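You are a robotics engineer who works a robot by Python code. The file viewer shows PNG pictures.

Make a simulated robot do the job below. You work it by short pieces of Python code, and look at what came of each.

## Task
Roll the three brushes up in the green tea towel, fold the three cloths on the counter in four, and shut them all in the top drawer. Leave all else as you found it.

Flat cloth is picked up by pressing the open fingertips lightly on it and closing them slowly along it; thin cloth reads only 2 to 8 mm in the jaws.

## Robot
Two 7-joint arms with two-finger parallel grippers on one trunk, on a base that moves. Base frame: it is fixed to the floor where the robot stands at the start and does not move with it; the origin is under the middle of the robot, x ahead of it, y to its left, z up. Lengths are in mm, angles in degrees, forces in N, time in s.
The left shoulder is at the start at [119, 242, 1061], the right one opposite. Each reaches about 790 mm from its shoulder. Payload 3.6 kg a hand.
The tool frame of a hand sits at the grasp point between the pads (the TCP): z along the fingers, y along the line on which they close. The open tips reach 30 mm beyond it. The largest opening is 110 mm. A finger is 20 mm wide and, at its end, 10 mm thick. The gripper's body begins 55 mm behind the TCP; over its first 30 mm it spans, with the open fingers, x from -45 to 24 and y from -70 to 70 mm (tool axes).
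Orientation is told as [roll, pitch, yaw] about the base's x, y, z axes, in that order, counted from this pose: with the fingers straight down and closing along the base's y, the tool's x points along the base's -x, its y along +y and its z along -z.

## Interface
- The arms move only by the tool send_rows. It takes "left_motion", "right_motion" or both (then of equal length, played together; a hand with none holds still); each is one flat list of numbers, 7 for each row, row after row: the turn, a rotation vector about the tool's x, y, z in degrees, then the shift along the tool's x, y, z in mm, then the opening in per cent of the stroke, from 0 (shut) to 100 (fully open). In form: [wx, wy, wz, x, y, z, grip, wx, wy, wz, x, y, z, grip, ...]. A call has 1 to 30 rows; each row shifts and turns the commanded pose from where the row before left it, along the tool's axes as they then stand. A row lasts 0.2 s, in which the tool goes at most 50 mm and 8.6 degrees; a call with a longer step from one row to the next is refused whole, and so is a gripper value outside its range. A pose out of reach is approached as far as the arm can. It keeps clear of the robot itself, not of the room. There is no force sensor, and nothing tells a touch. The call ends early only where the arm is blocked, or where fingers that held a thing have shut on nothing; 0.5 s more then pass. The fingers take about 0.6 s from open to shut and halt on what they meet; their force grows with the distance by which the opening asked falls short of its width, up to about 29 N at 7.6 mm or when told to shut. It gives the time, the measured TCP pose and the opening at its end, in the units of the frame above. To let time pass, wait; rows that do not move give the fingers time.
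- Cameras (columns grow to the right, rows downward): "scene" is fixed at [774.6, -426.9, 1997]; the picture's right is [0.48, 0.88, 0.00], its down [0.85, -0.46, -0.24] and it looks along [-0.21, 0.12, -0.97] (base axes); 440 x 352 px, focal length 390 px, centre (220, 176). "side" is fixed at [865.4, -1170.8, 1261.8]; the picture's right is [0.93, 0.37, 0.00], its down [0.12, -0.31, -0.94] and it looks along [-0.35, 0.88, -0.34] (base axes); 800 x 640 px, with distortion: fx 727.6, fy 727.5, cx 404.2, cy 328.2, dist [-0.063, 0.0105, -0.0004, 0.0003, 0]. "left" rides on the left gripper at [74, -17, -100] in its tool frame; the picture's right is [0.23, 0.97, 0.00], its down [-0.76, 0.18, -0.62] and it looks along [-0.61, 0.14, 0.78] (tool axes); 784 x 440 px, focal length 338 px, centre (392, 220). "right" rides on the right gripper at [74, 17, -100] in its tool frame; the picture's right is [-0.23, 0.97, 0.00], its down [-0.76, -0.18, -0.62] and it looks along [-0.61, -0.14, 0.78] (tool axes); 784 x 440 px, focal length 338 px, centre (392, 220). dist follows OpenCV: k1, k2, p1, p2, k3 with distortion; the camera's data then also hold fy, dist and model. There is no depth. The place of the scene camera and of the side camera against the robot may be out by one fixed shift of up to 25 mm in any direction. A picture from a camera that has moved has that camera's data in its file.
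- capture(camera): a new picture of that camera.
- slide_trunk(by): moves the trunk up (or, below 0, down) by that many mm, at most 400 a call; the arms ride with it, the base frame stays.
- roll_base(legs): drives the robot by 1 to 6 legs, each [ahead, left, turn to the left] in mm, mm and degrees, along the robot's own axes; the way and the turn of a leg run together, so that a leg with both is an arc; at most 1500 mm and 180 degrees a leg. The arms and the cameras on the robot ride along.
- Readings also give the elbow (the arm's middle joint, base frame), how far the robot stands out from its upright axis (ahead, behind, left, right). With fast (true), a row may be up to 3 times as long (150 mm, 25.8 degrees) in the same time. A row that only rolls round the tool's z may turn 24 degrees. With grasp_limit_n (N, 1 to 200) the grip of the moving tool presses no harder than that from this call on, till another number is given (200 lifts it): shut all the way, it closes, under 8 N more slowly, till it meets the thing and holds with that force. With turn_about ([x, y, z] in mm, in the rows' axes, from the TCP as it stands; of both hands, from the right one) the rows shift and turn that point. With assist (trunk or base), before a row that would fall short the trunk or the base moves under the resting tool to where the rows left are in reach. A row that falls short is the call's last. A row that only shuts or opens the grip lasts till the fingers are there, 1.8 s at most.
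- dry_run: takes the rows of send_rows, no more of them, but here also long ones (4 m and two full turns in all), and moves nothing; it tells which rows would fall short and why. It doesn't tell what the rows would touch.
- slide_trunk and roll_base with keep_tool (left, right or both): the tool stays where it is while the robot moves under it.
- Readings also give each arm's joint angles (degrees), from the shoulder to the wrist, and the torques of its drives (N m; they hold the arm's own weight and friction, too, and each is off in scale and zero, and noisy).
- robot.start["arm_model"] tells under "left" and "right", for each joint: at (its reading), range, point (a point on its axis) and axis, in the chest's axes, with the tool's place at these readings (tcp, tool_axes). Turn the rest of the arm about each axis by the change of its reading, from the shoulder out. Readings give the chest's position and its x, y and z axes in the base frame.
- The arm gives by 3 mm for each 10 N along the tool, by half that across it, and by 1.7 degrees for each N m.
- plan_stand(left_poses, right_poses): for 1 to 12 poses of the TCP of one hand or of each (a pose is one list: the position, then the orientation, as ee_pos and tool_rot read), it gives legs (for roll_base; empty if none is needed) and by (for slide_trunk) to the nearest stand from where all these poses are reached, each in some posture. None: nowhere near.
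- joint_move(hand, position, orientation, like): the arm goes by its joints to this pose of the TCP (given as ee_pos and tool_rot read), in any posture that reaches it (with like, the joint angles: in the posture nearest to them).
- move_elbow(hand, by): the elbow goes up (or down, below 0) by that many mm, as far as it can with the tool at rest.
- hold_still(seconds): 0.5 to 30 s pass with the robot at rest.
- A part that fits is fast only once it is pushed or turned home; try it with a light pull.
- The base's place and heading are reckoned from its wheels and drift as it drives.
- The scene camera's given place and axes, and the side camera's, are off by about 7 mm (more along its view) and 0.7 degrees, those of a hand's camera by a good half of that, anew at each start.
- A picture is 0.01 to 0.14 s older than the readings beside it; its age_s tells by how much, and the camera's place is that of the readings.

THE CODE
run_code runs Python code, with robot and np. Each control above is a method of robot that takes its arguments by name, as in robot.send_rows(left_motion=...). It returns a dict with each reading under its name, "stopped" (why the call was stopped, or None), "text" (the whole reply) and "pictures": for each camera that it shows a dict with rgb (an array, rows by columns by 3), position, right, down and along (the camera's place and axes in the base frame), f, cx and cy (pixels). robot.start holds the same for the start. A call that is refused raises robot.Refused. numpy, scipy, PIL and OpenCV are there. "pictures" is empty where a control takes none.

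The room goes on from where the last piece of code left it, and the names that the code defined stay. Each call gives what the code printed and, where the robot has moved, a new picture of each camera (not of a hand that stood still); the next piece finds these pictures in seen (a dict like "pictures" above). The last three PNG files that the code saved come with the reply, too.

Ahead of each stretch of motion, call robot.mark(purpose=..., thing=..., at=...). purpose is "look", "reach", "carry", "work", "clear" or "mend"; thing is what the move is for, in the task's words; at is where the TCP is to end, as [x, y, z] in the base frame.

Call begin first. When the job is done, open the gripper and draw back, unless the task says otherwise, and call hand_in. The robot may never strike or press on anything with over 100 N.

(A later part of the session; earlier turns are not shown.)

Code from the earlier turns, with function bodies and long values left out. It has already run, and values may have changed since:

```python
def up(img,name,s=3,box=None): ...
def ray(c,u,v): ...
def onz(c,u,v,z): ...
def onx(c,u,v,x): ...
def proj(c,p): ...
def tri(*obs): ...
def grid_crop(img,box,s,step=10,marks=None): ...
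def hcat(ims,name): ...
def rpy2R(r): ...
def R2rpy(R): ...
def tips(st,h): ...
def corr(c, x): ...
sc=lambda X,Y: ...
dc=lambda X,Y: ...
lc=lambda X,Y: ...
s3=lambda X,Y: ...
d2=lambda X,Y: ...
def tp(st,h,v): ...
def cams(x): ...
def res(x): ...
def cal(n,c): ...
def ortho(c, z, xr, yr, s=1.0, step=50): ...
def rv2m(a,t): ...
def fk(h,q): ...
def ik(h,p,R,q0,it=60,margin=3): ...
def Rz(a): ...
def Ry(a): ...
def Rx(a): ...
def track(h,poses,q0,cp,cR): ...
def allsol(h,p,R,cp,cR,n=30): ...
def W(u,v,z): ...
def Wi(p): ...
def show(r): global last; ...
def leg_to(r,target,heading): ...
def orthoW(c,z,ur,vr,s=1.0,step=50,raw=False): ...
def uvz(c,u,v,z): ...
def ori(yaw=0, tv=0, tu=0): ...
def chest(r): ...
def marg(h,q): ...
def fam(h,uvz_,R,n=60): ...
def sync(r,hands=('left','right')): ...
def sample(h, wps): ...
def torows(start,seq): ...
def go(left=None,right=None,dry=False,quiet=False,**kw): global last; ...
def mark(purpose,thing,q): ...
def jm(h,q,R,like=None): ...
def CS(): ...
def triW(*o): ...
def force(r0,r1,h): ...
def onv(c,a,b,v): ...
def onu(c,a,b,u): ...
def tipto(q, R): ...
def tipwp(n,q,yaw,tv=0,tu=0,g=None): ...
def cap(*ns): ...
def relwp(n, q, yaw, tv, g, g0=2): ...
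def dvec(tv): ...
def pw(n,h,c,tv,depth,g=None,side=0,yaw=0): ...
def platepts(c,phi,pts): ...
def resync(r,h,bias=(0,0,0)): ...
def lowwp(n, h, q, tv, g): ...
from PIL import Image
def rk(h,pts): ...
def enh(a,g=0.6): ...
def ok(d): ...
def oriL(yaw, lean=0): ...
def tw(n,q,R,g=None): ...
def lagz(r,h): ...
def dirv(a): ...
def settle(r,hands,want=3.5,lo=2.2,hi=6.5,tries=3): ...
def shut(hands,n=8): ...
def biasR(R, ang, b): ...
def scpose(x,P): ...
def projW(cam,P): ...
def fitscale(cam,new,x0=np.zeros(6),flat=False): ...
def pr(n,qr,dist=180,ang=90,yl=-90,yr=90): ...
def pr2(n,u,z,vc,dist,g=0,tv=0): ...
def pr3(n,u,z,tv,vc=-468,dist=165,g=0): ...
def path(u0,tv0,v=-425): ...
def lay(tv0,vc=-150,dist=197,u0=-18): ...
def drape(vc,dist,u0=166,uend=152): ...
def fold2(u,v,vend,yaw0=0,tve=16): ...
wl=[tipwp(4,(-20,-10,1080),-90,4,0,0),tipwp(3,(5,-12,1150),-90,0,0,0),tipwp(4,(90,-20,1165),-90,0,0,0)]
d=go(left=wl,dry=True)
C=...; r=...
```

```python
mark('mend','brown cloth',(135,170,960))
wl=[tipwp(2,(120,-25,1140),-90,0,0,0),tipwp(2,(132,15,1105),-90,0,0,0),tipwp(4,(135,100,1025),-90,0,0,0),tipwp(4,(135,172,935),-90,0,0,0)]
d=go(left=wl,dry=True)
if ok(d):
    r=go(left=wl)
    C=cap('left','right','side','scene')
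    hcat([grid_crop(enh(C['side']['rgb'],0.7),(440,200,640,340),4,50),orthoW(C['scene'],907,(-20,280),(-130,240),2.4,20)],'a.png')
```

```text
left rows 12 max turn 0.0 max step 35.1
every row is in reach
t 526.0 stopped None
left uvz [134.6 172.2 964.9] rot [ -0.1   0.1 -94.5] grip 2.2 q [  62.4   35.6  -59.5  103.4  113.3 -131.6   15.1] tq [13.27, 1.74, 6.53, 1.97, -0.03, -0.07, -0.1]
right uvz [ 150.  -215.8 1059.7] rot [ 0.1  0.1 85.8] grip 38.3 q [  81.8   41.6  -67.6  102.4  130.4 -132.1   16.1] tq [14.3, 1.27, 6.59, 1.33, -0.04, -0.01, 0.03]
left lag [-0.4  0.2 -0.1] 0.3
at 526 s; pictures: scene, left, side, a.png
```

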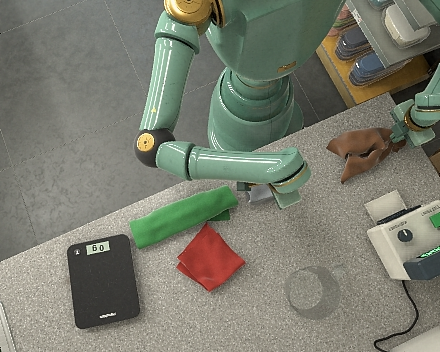

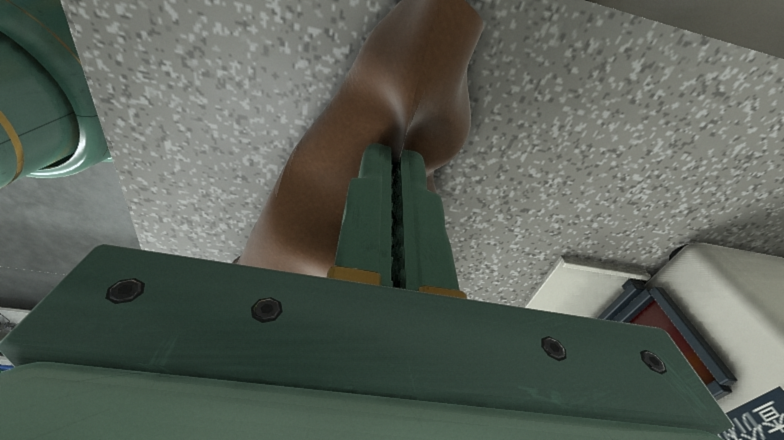

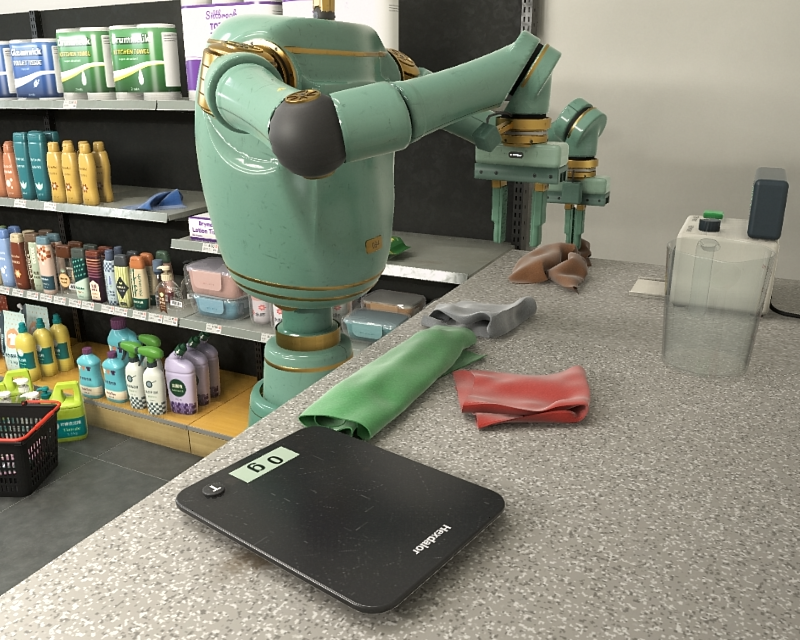

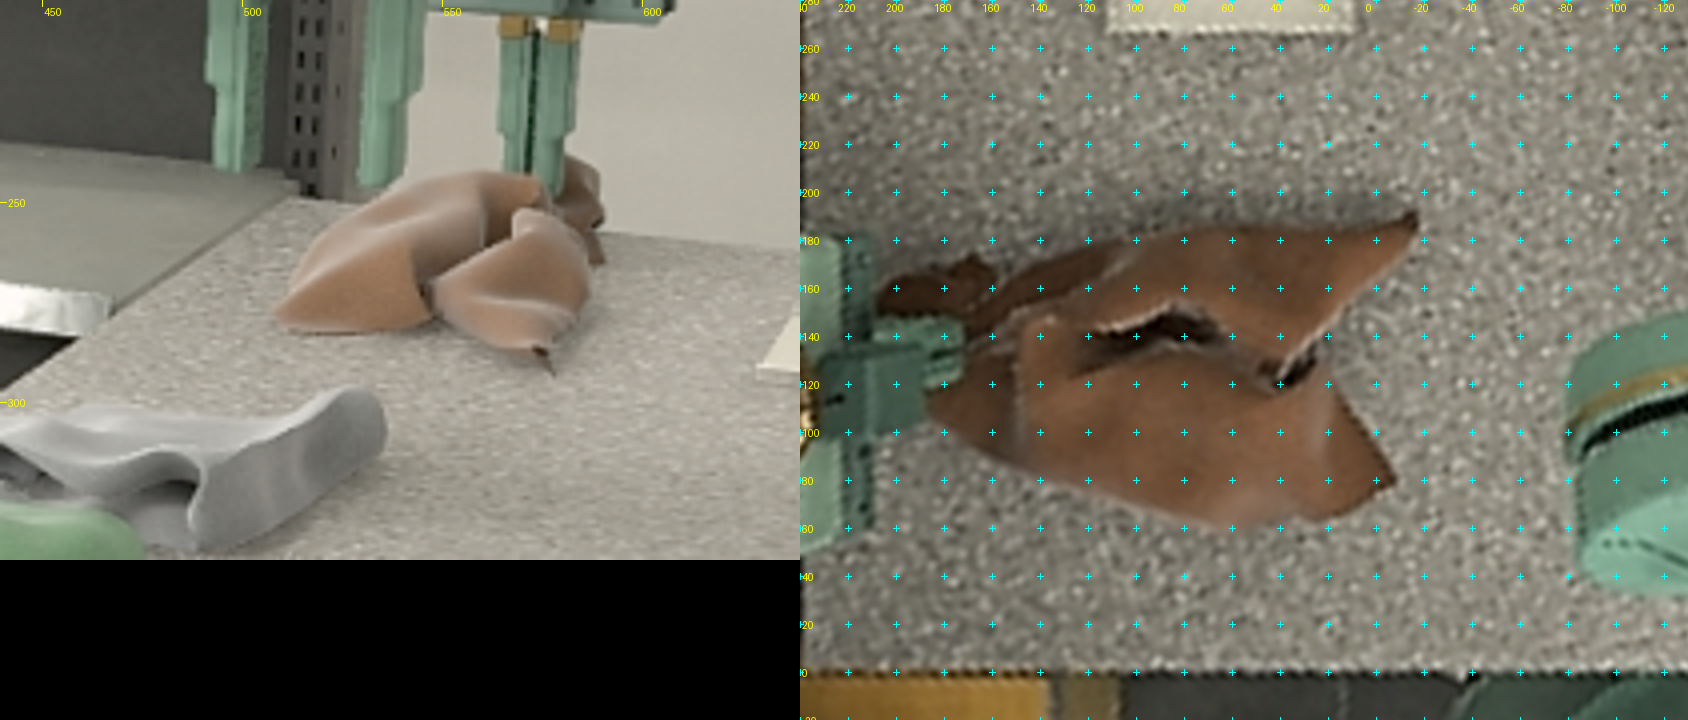

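```python
mark('mend','brown cloth',(180,8,990))
wr=[tipwp(6,(175,-15,1005),106,0,0,50),tipwp(2,(182,5,965),112,0,0,50)]
d=go(right=wr,dry=True)
if ok(d):
    r=go(right=wr)
    C=cap('left','right','side','scene')
    hcat([grid_crop(enh(C['right']['rgb'],0.7),(240,20,640,280),2.5,50),orthoW(C['right'],911,(60,240),(-60,100),4,20)],'a.png')
```

```text
right rows 8 max turn 3.0 max step 42.9
every row is in reach
t 528.1 stopped None
left uvz [134.9 171.5 965. ] rot [ -0.1   0.1 -94.4] grip 2.2 q [  62.6   35.6  -59.6  103.6  113.5 -131.6   15.4] tq [13.43, 2.06, 6.21, 2.25, 0.05, -0.12, -0.1]
right uvz [181.2   4.3 995.5] rot [  0.3  -0.2 107.9] grip 50.5 q [  75.7    2.3  -67.1   71.8  109.9 -129.4   -3.2] tq [15.21, -0.87, 5.78, 4.28, -0.04, 0.13, 0.01]
right lag [-0.8 -0.7  0.5] 0.4
at 528 s; pictures: scene, right, side, a.png
```

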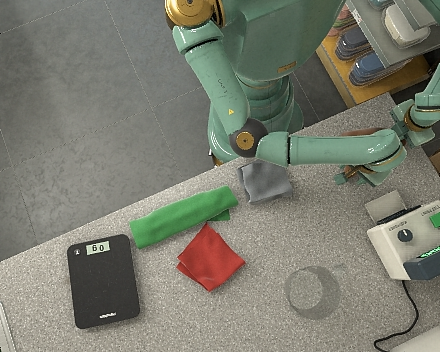

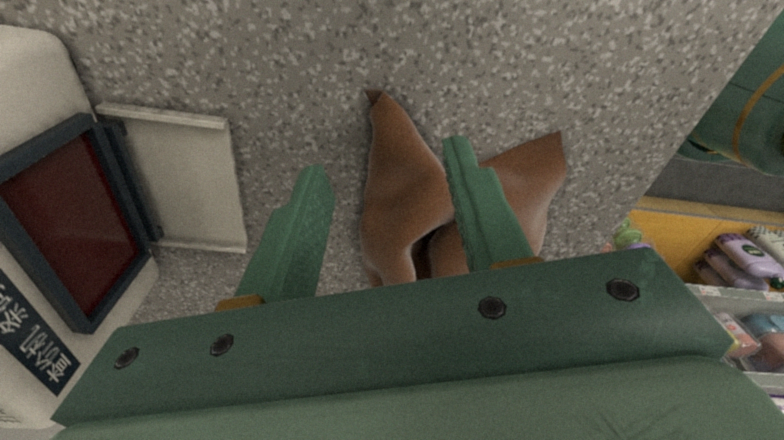

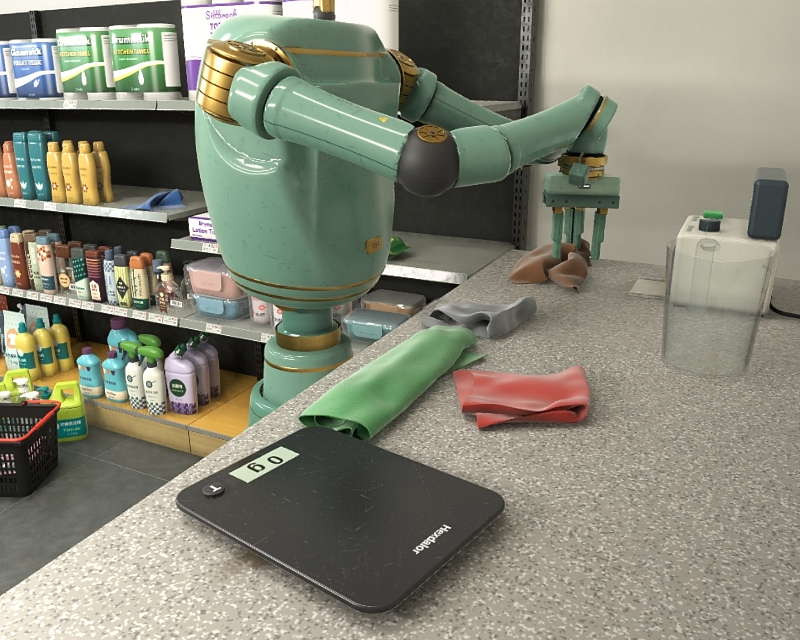

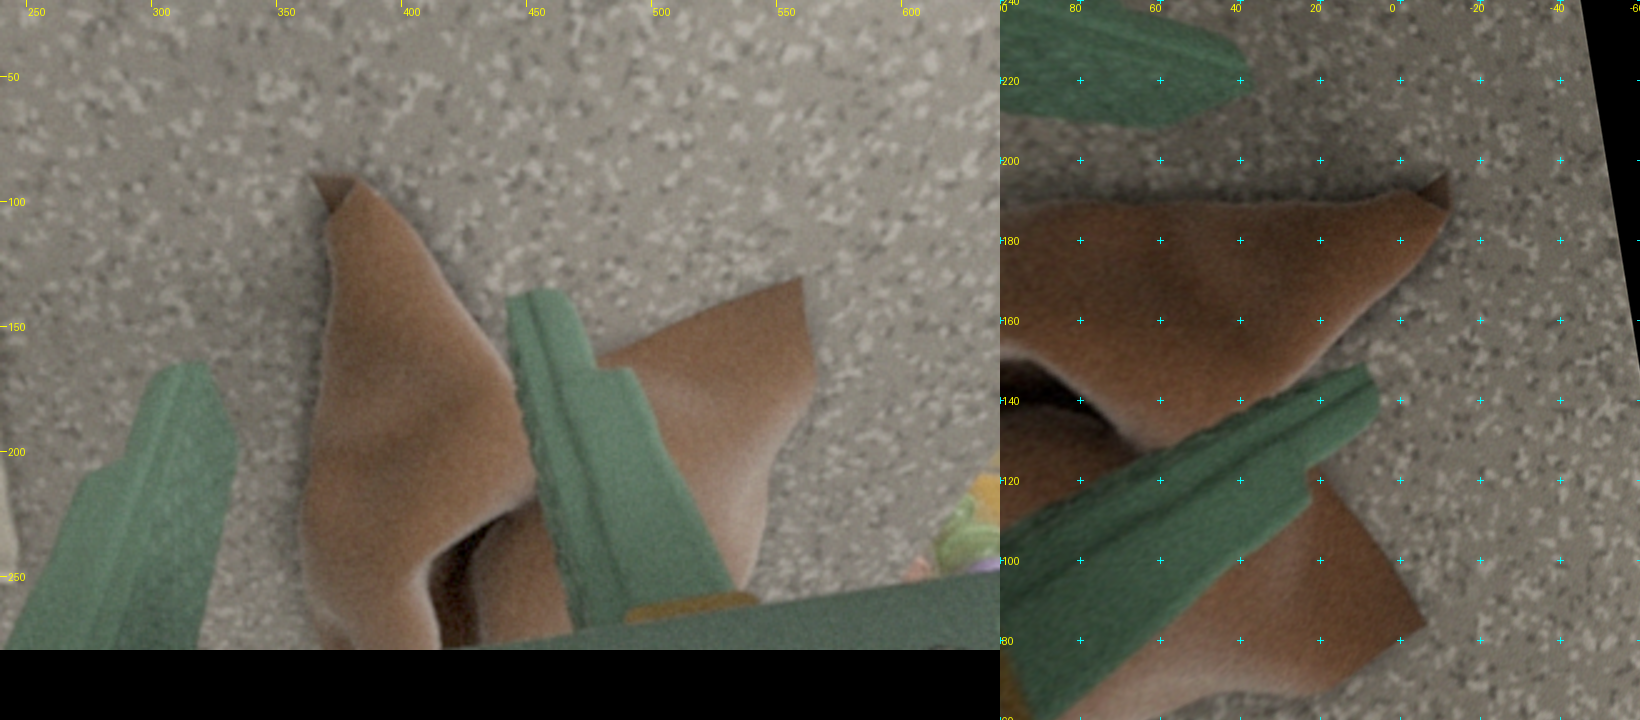

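```python
r=go(right=[tipwp(2,(179,9,930),112,0,0,50),tipwp(2,(179,9,908.5),112,0,0,50),(6,None,None,0),(2,None,None,0)])
C=cap('right')
hcat([grid_crop(enh(C['right']['rgb'],0.7),(240,20,640,280),2.5,50)],'a.png')
```

```text
t 532.4 stopped None
left uvz [134.7 171.6 965.1] rot [ -0.1   0.1 -94.4] grip 2.2 q [  62.6   35.6  -59.6  103.6  113.5 -131.6   15.4] tq [12.77, 2.21, 6.33, 2.1, 0.0, -0.06, -0.2]
right uvz [179.2   8.9 940.6] rot [ -0.4   0.  107.9] grip 2.7 q [  69.5    1.1  -67.5   69.2   98.9 -122.1   -9.9] tq [11.92, -1.41, 3.38, 2.94, 0.43, 0.0, 0.05]
right lag [ 0.2 -0.1  2.1] 0.4
at 532 s; pictures: scene, right, side, a.png
```

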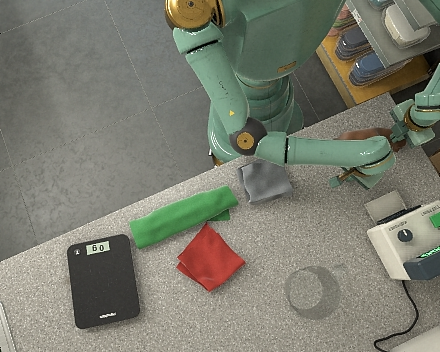

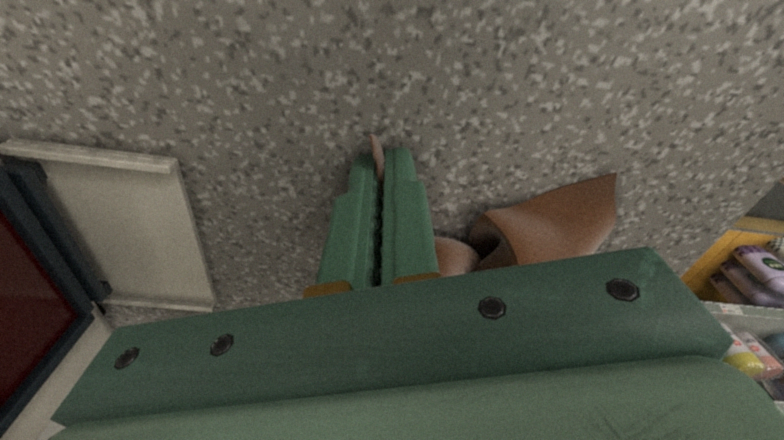

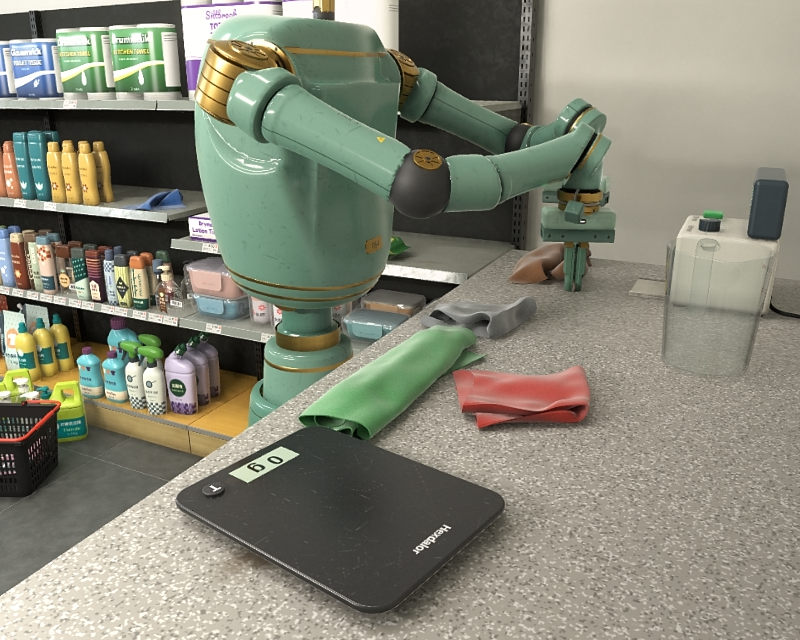

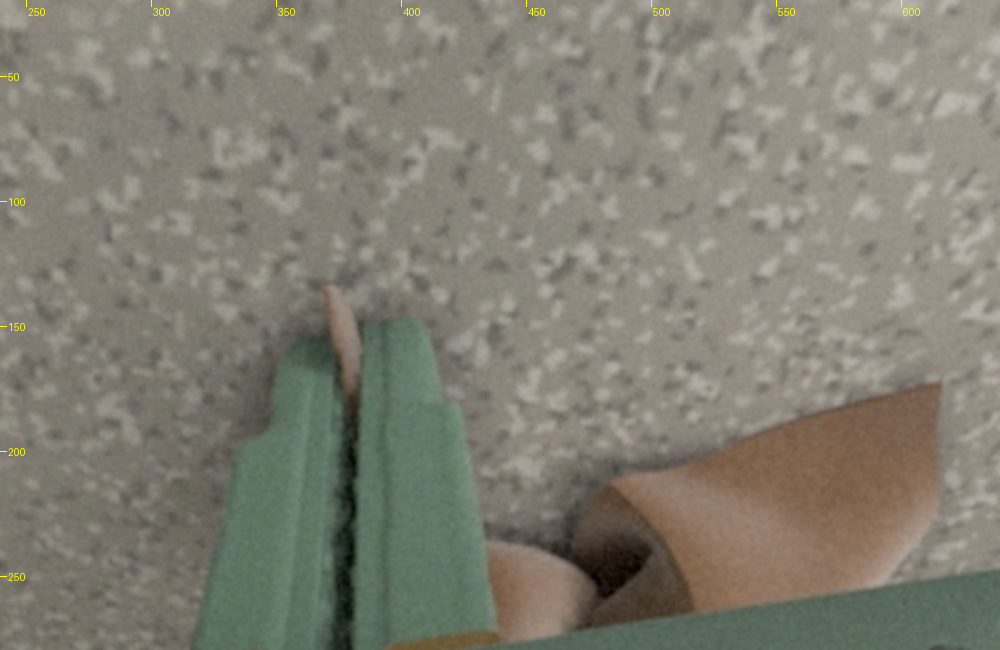

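```python
mark('mend','brown cloth',(10,117,1180))
w=[(tipwp(3,(138,165,985),-88,0,0,0),tipwp(3,(168,-8,975),102,0,0,0)),pr2(4,110,1070,55,186),pr2(4,55,1135,28,190),pr2(2,15,1150,21,192)]
wl=[a for a,b in w];wr=[b for a,b in w]
d=go(left=wl,right=wr,dry=True)
if ok(d):
    r=go(left=wl,right=wr)
    C=cap('left','right','side','scene')
    hcat([grid_crop(enh(C['side']['rgb'],0.7),(400,80,560,300),4,50),grid_crop(enh(C['scene']['rgb'],0.7),(280,50,420,170),6,50)],'a.png')
```

```text
left rows 13 max turn 0.7 max step 25.0
right rows 13 max turn 3.3 max step 30.3
every row is in reach
t 535.5 stopped None
left uvz [  13.7  116.5 1180.2] rot [  0.2   0.  -94.3] grip 2.2 q [ 108.4   36.2  -75.1  123.5  156.7 -128.4   46.7] tq [10.44, -0.59, 5.75, -2.86, 0.1, -0.29, -0.14]
right uvz [  18.8  -76.1 1182.9] rot [ 0.1  0.  85.7] grip 2.7 q [ 108.9   25.4  -76.1  116.7  154.6 -127.    50. ] tq [11.94, 0.37, 5.87, -2.8, 0.19, -0.17, -0.02]
left lag [-1.3 -0.5  0.2] 0.2
right lag [-0.2 -1.1 -0.1] 0.1
at 538 s; pictures: scene, right, left, side, a.png
```

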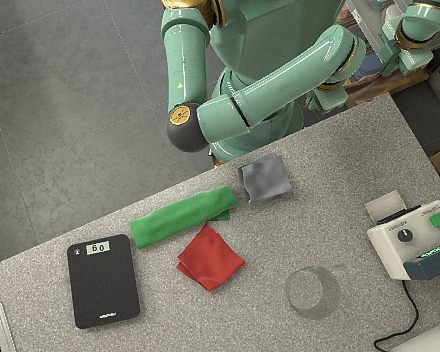

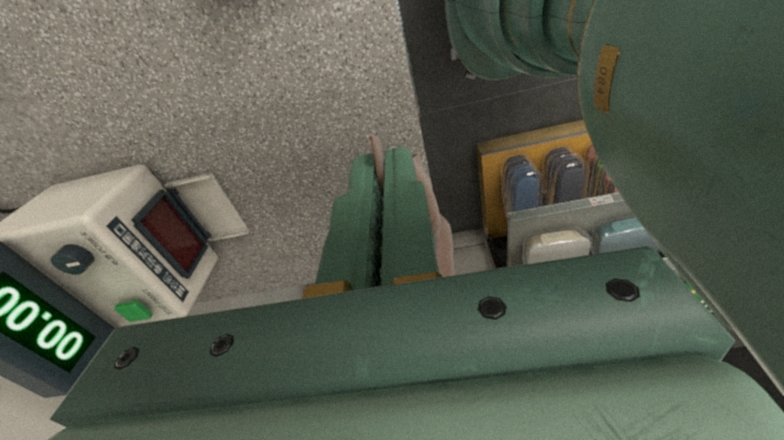

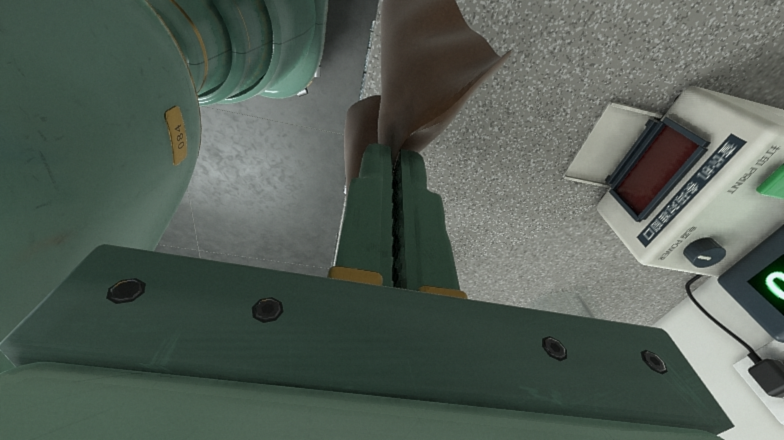

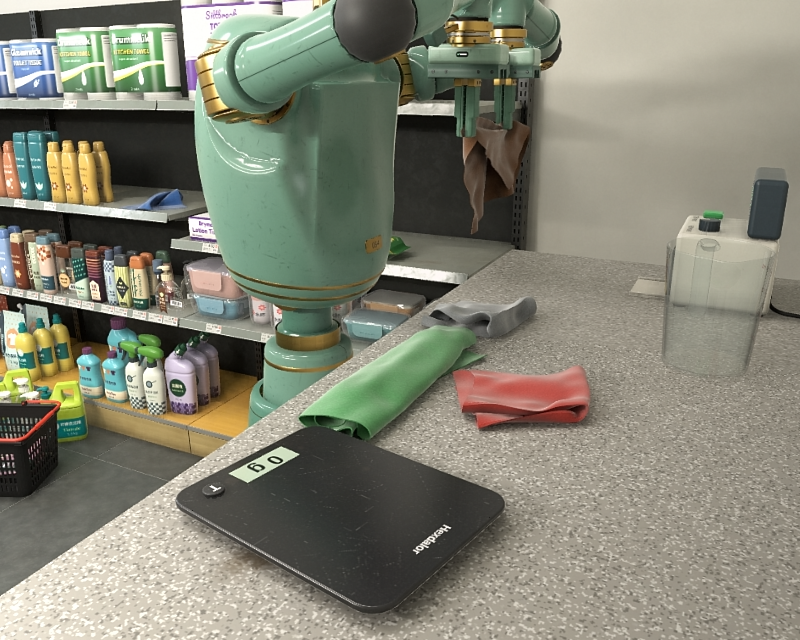

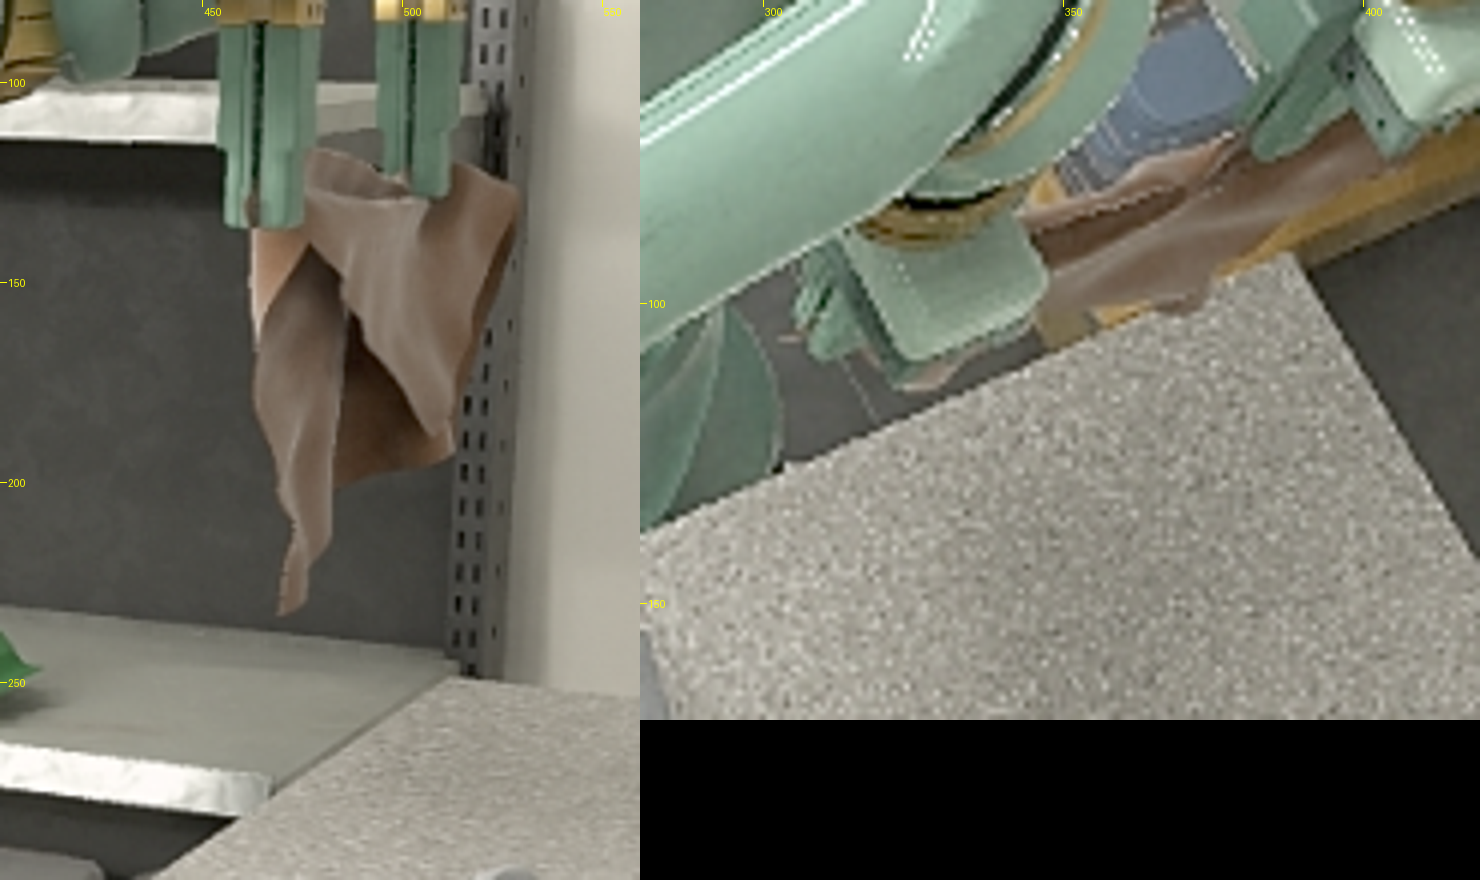

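```python
vc=21;ds=197
mark('mend','brown cloth',(226,119,945))
w=[pr2(3,-24,1105,vc,ds),pr2(3,-28,1018,vc,ds),pr2(3,50,1000,vc,ds),pr2(3,135,975,vc,ds),pr2(3,190,938,vc,ds),pr2(2,226,915,vc,ds)]
wl=[a for a,b in w];wr=[b for a,b in w]
d=go(left=wl,right=wr,dry=True)
if ok(d):
    r=go(left=wl,right=wr)
    C=cap('left','right','side','scene')
    hcat([grid_crop(enh(C['side']['rgb'],0.7),(440,200,680,340),4,50),orthoW(C['scene'],907,(-50,300),(-150,250),2,50)],'a.png')
    hcat([orthoW(C['left'],908,(-20,280),(-20,220),3,20),orthoW(C['right'],911,(-20,280),(-140,100),3,20)],'b.png')
```

```text
left rows 17 max turn 0.0 max step 33.4
right rows 17 max turn 0.0 max step 33.4
every row is in reach
t 542.5 stopped None
left uvz [225.3 119.1 944.6] rot [  0.   -0.1 -94.4] grip 2.2 q [  70.5   18.9  -64.8   72.6  102.7 -119.8   -3. ] tq [15.29, 1.54, 5.92, 1.75, -0.42, -0.32, -0.08]
right uvz [229.4 -78.4 947. ] rot [ 0.1  0.  86.1] grip 2.7 q [  72.8   10.2  -66.7   65.4  101.3 -118.6   -1.3] tq [16.0, 0.82, 5.12, 3.73, -0.31, -0.23, 0.09]
left lag [-0.7 -0.4 -0.4] 0.2
right lag [-0.6 -0.9 -1. ] 0.4
at 542 s; pictures: scene, right, left, side, a.png, b.png
```

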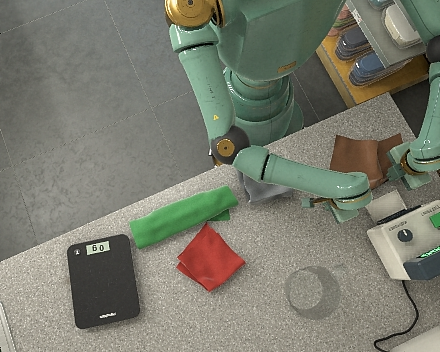

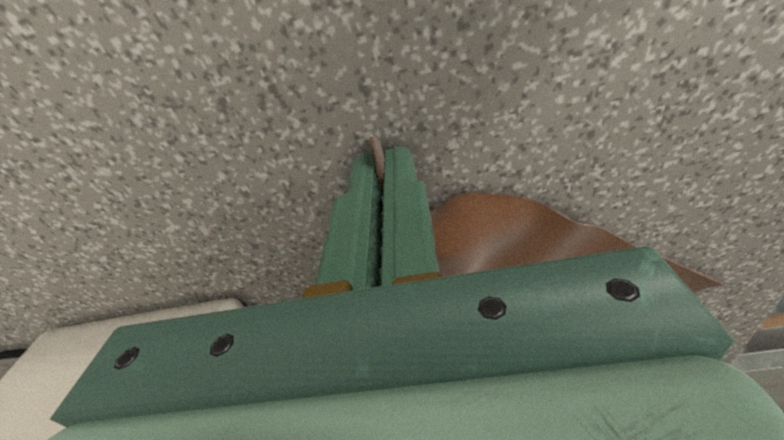

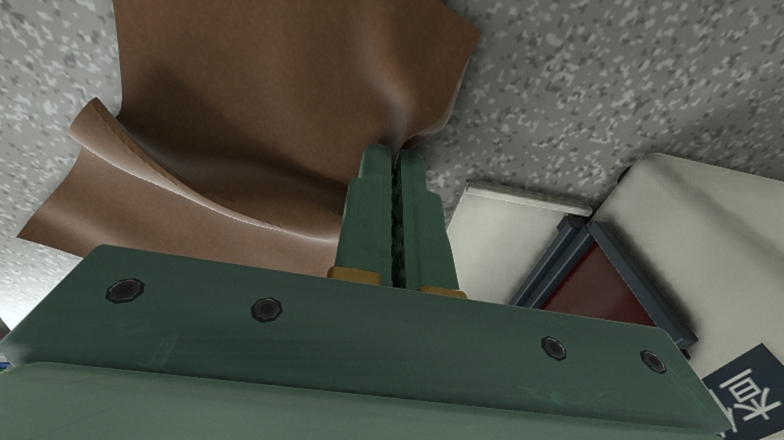

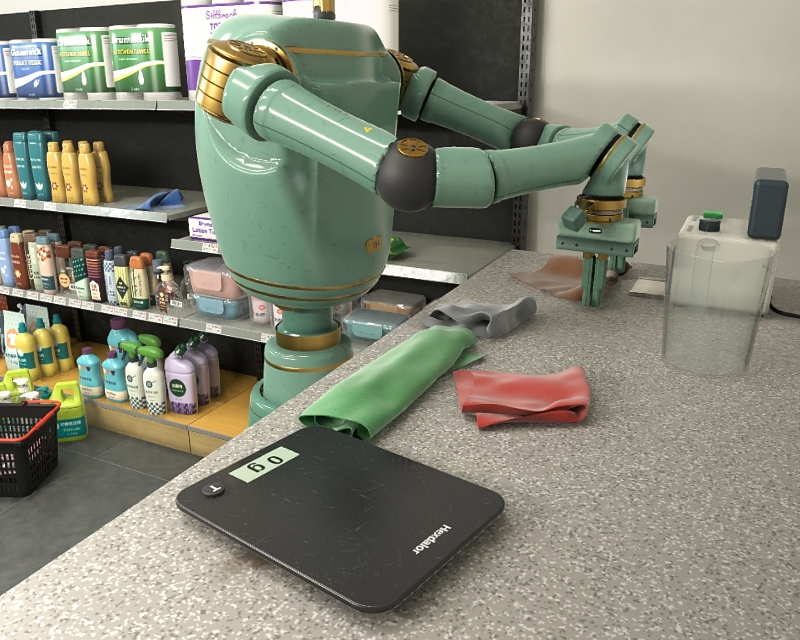

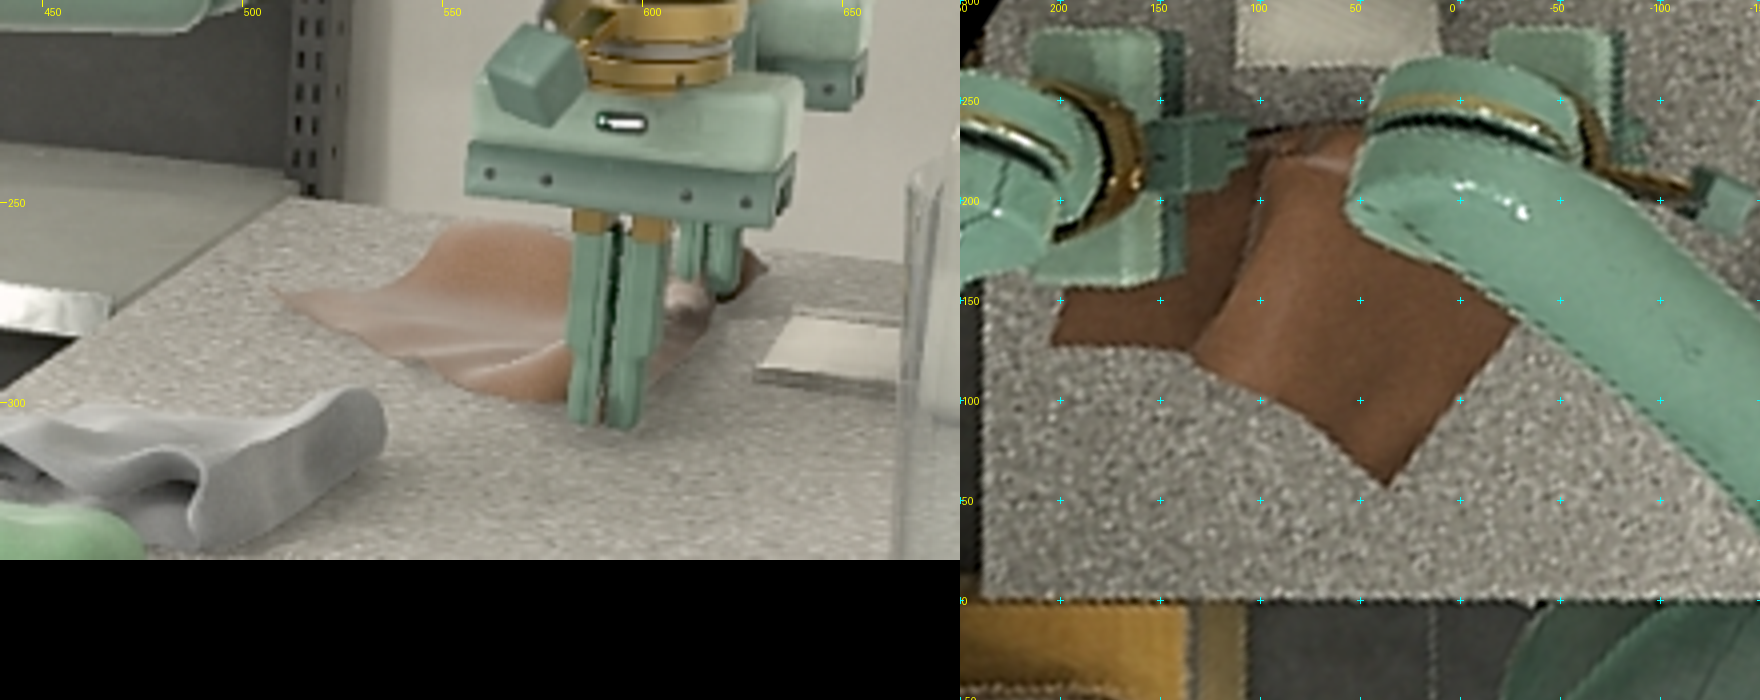

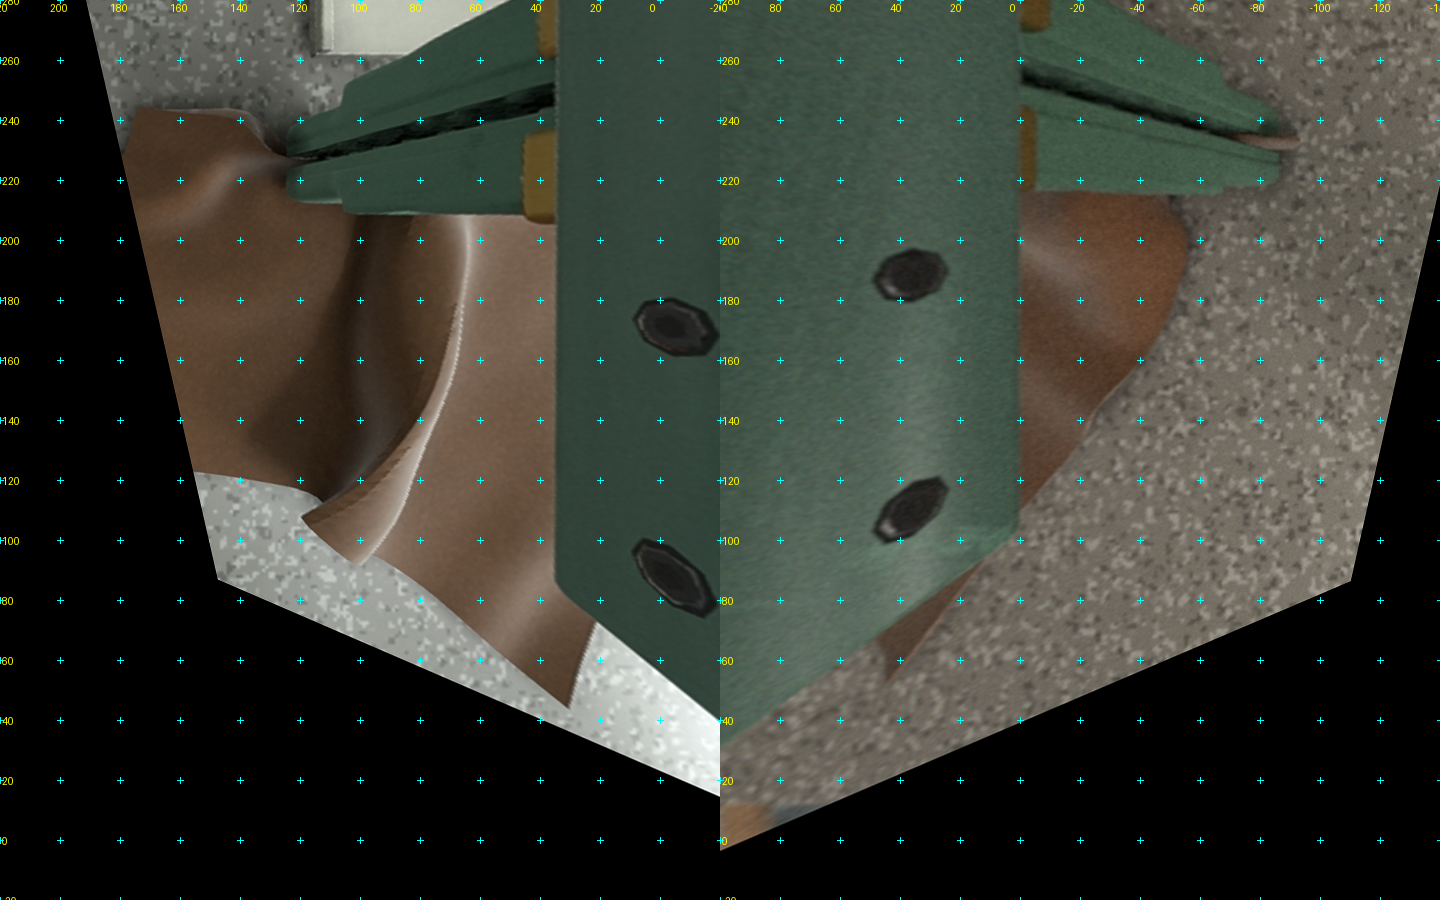

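```python
mark('mend','brown cloth',(160,-20,990))
wr=[tipwp(3,(240,-80,917),90,0,0,24),tipwp(2,(238,-82,955),86,0,0,32),tipwp(5,(160,-24,962),55,0,0,48)]
d=go(right=wr,dry=True)
if ok(d):
    r=go(right=wr)
    C=cap('left','right','side','scene')
    hcat([grid_crop(enh(C['right']['rgb'],0.7),(140,0,740,280),1.5,50),orthoW(C['right'],911,(20,280),(-130,100),3.5,20)],'a.png')
    grid_crop(enh(C['side']['rgb'],0.7),(480,220,660,330),6,50).save('b.png')
```

```text
right rows 10 max turn 6.2 max step 25.8
every row is in reach
t 544.9 stopped None
left uvz [225.4 119.5 945. ] rot [  0.    0.  -94.4] grip 2.2 q [  70.6   18.9  -64.8   72.5  102.7 -119.8   -2.9] tq [15.47, 0.54, 6.04, 2.37, 0.01, 0.01, -0.17]
right uvz [160.  -24.6 992. ] rot [ 0.2  0.1 50.6] grip 48.6 q [  80.2   11.3  -77.1   82.9  114.4 -120.3   55.1] tq [15.49, -0.91, 6.83, 2.04, 0.19, 0.0, 0.0]
right lag [-0.  -0.6  0. ] 0.3
at 545 s; pictures: scene, right, side, a.png, b.png
```

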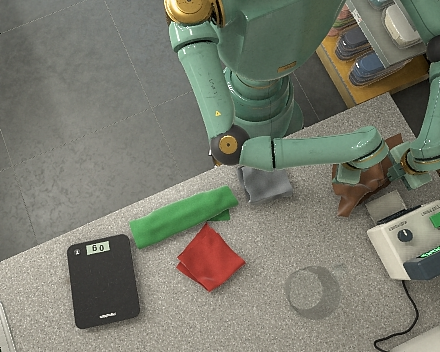

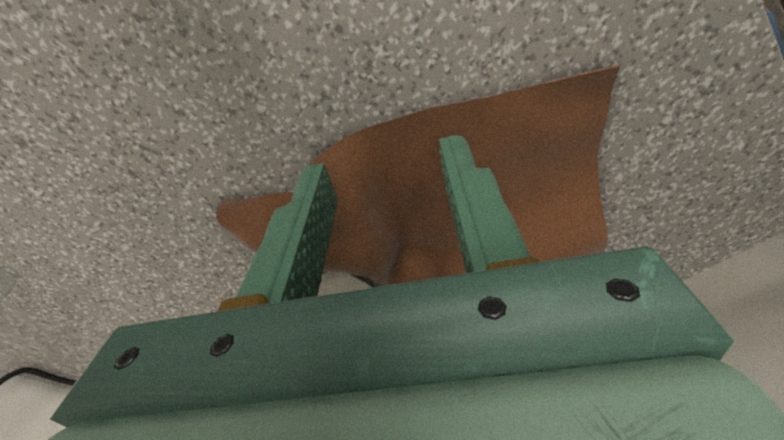

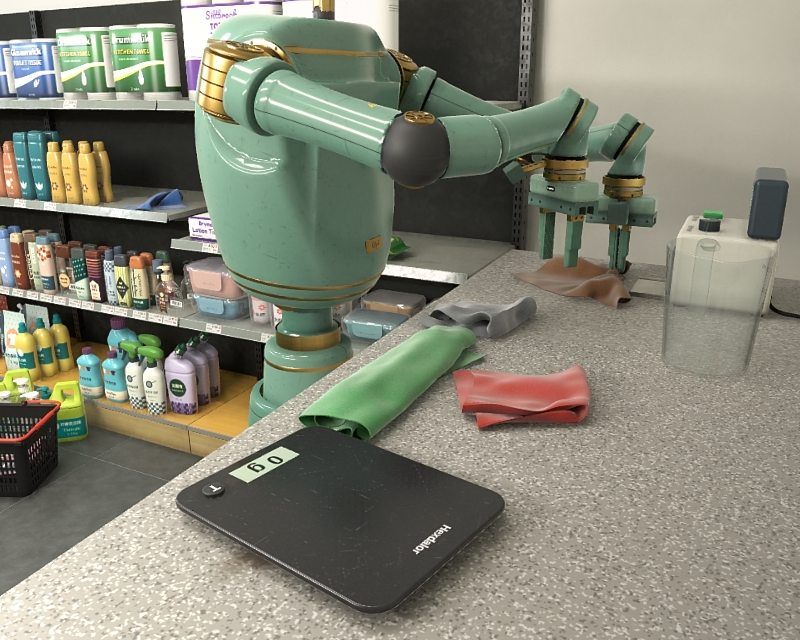

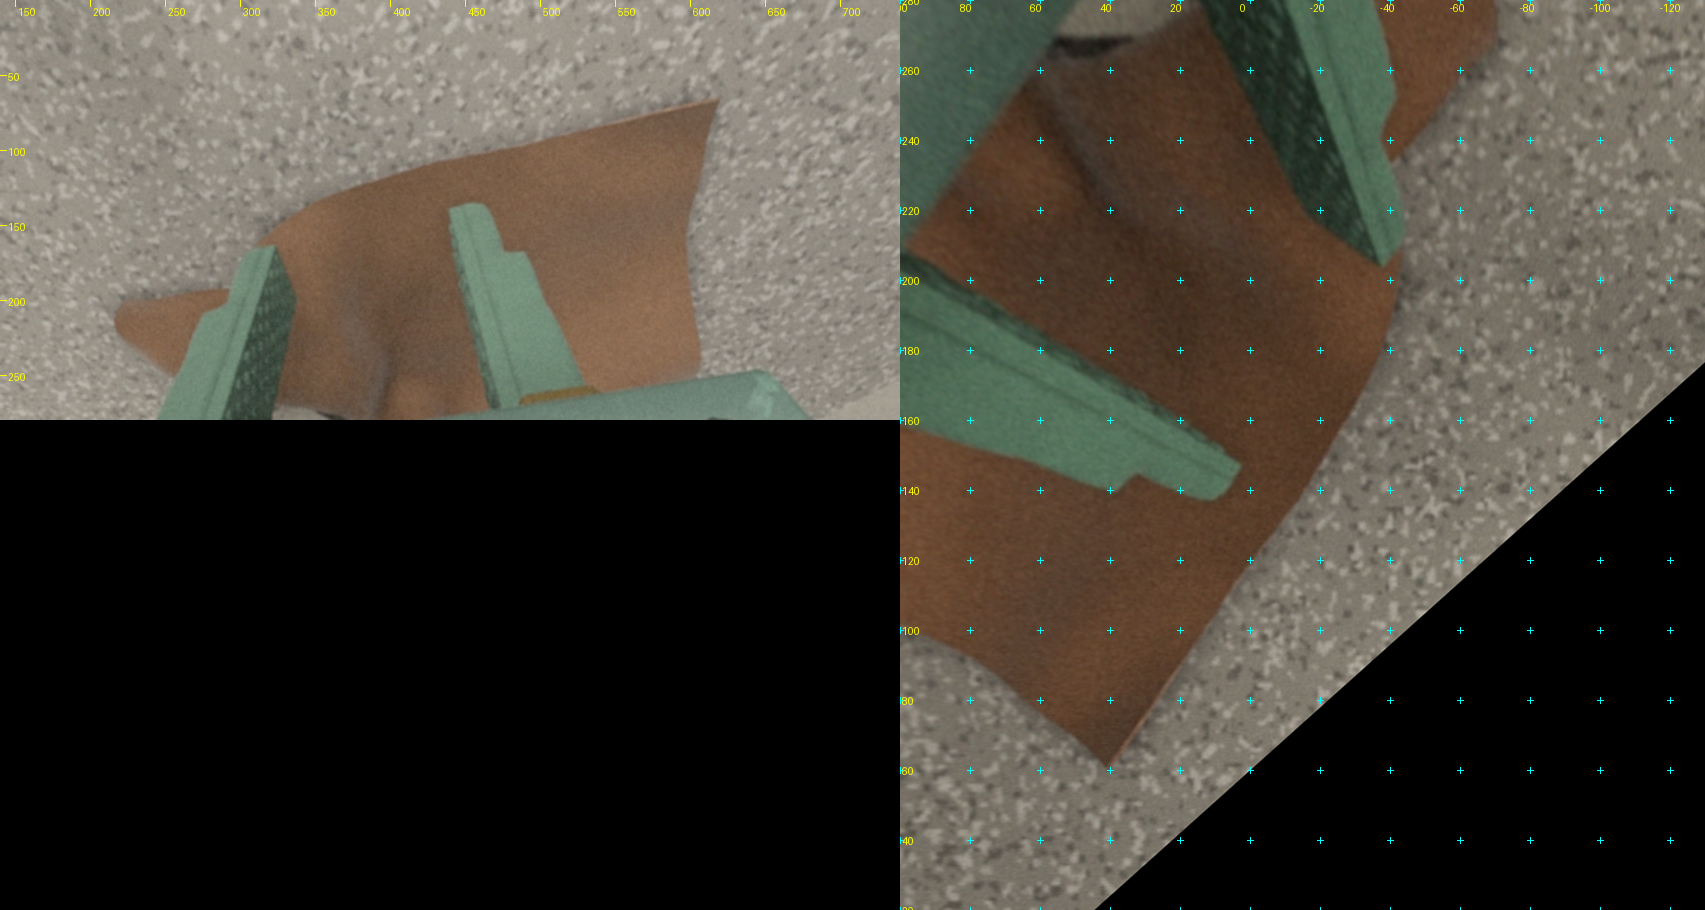

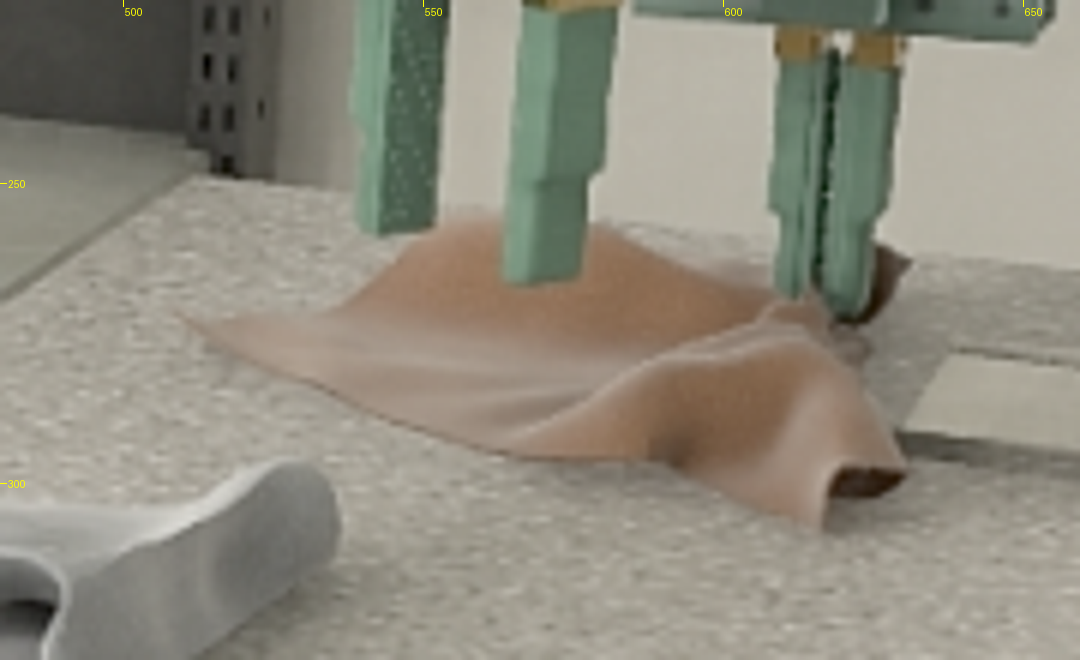

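```python
print(triW((C['right'],618.5,66.5),(C['side'],508.5,271.5)))
grid_crop(enh(C['left']['rgb'],0.7),(0,150,200,300),4,20).save('a.png')
for p in [(618.5,66.5),(500,95),(420,110),(380,122),(350,134),(320,156)]: print(p,uvz(C['right'],*p,910))
```

```text
(array([ 59.7,  38.6, 913.9]), [2.1, 2.1])
(618.5, 66.5) [ 60.8  41.6 910. ]
(500, 95) [109.    8.8 910. ]
(420, 110) [142.7 -16.9 910. ]
(380, 122) [162.2 -28.6 910. ]
(350, 134) [178.8 -36.6 910. ]
(320, 156) [201.6 -41.4 910. ]
at 545 s; pictures: a.png
```

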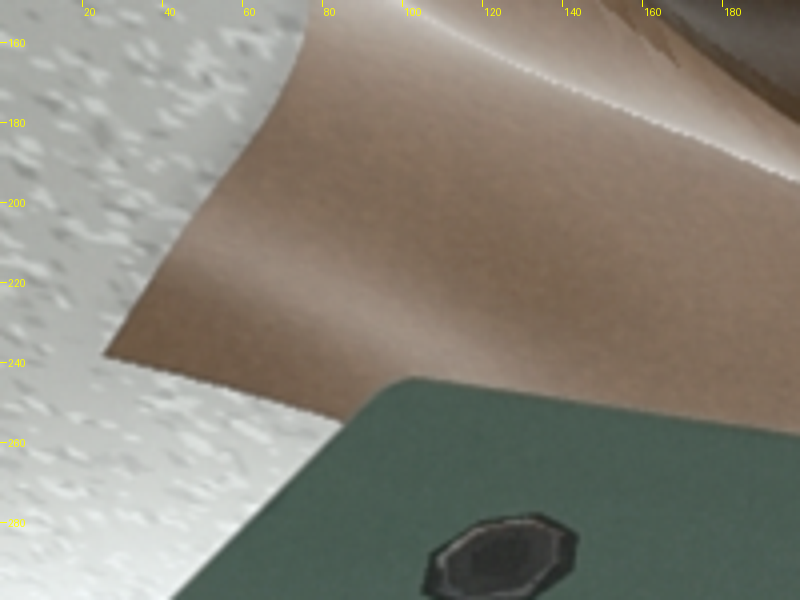

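```python
RR=biasR(ori(59),149,0.2)
r=go(right=[tw(2,(178,-10,935),RR,44),tw(2,(178,-10,906),RR,44)])
r=settle(r,['right'],want=5,lo=3.8,hi=7.5)
C=cap('right');a=grid_crop(enh(C['right']['rgb'],0.7),(200,0,700,280),1.7,50)
r=go(right=[(4,None,None,22)],quiet=True)
C=cap('right');hcat([a,grid_crop(enh(C['right']['rgb'],0.7),(200,0,700,280),1.7,50)],'a.png')
```

```text
t 546.2 stopped None
left uvz [224.7 119.4 945.3] rot [  0.    0.  -94.4] grip 2.2 q [  70.5   18.8  -64.8   72.4  102.6 -119.7   -3.1] tq [15.09, -0.59, 6.05, 1.84, 0.04, 0.0, -0.15]
right uvz [177.8 -10.6 942. ] rot [-0.6 -0.4 54.8] grip 44.3 q [  73.4    6.2  -74.7   73.2  102.7 -115.9   42.4] tq [8.63, 0.04, 1.68, 1.2, 0.4, 0.24, 0.05]
right lag [-0.1 -0.6  6. ] 0.6
right lag [ 0.4 -0.8  5.7] 0.3
at 547 s; pictures: scene, right, side, a.png
```

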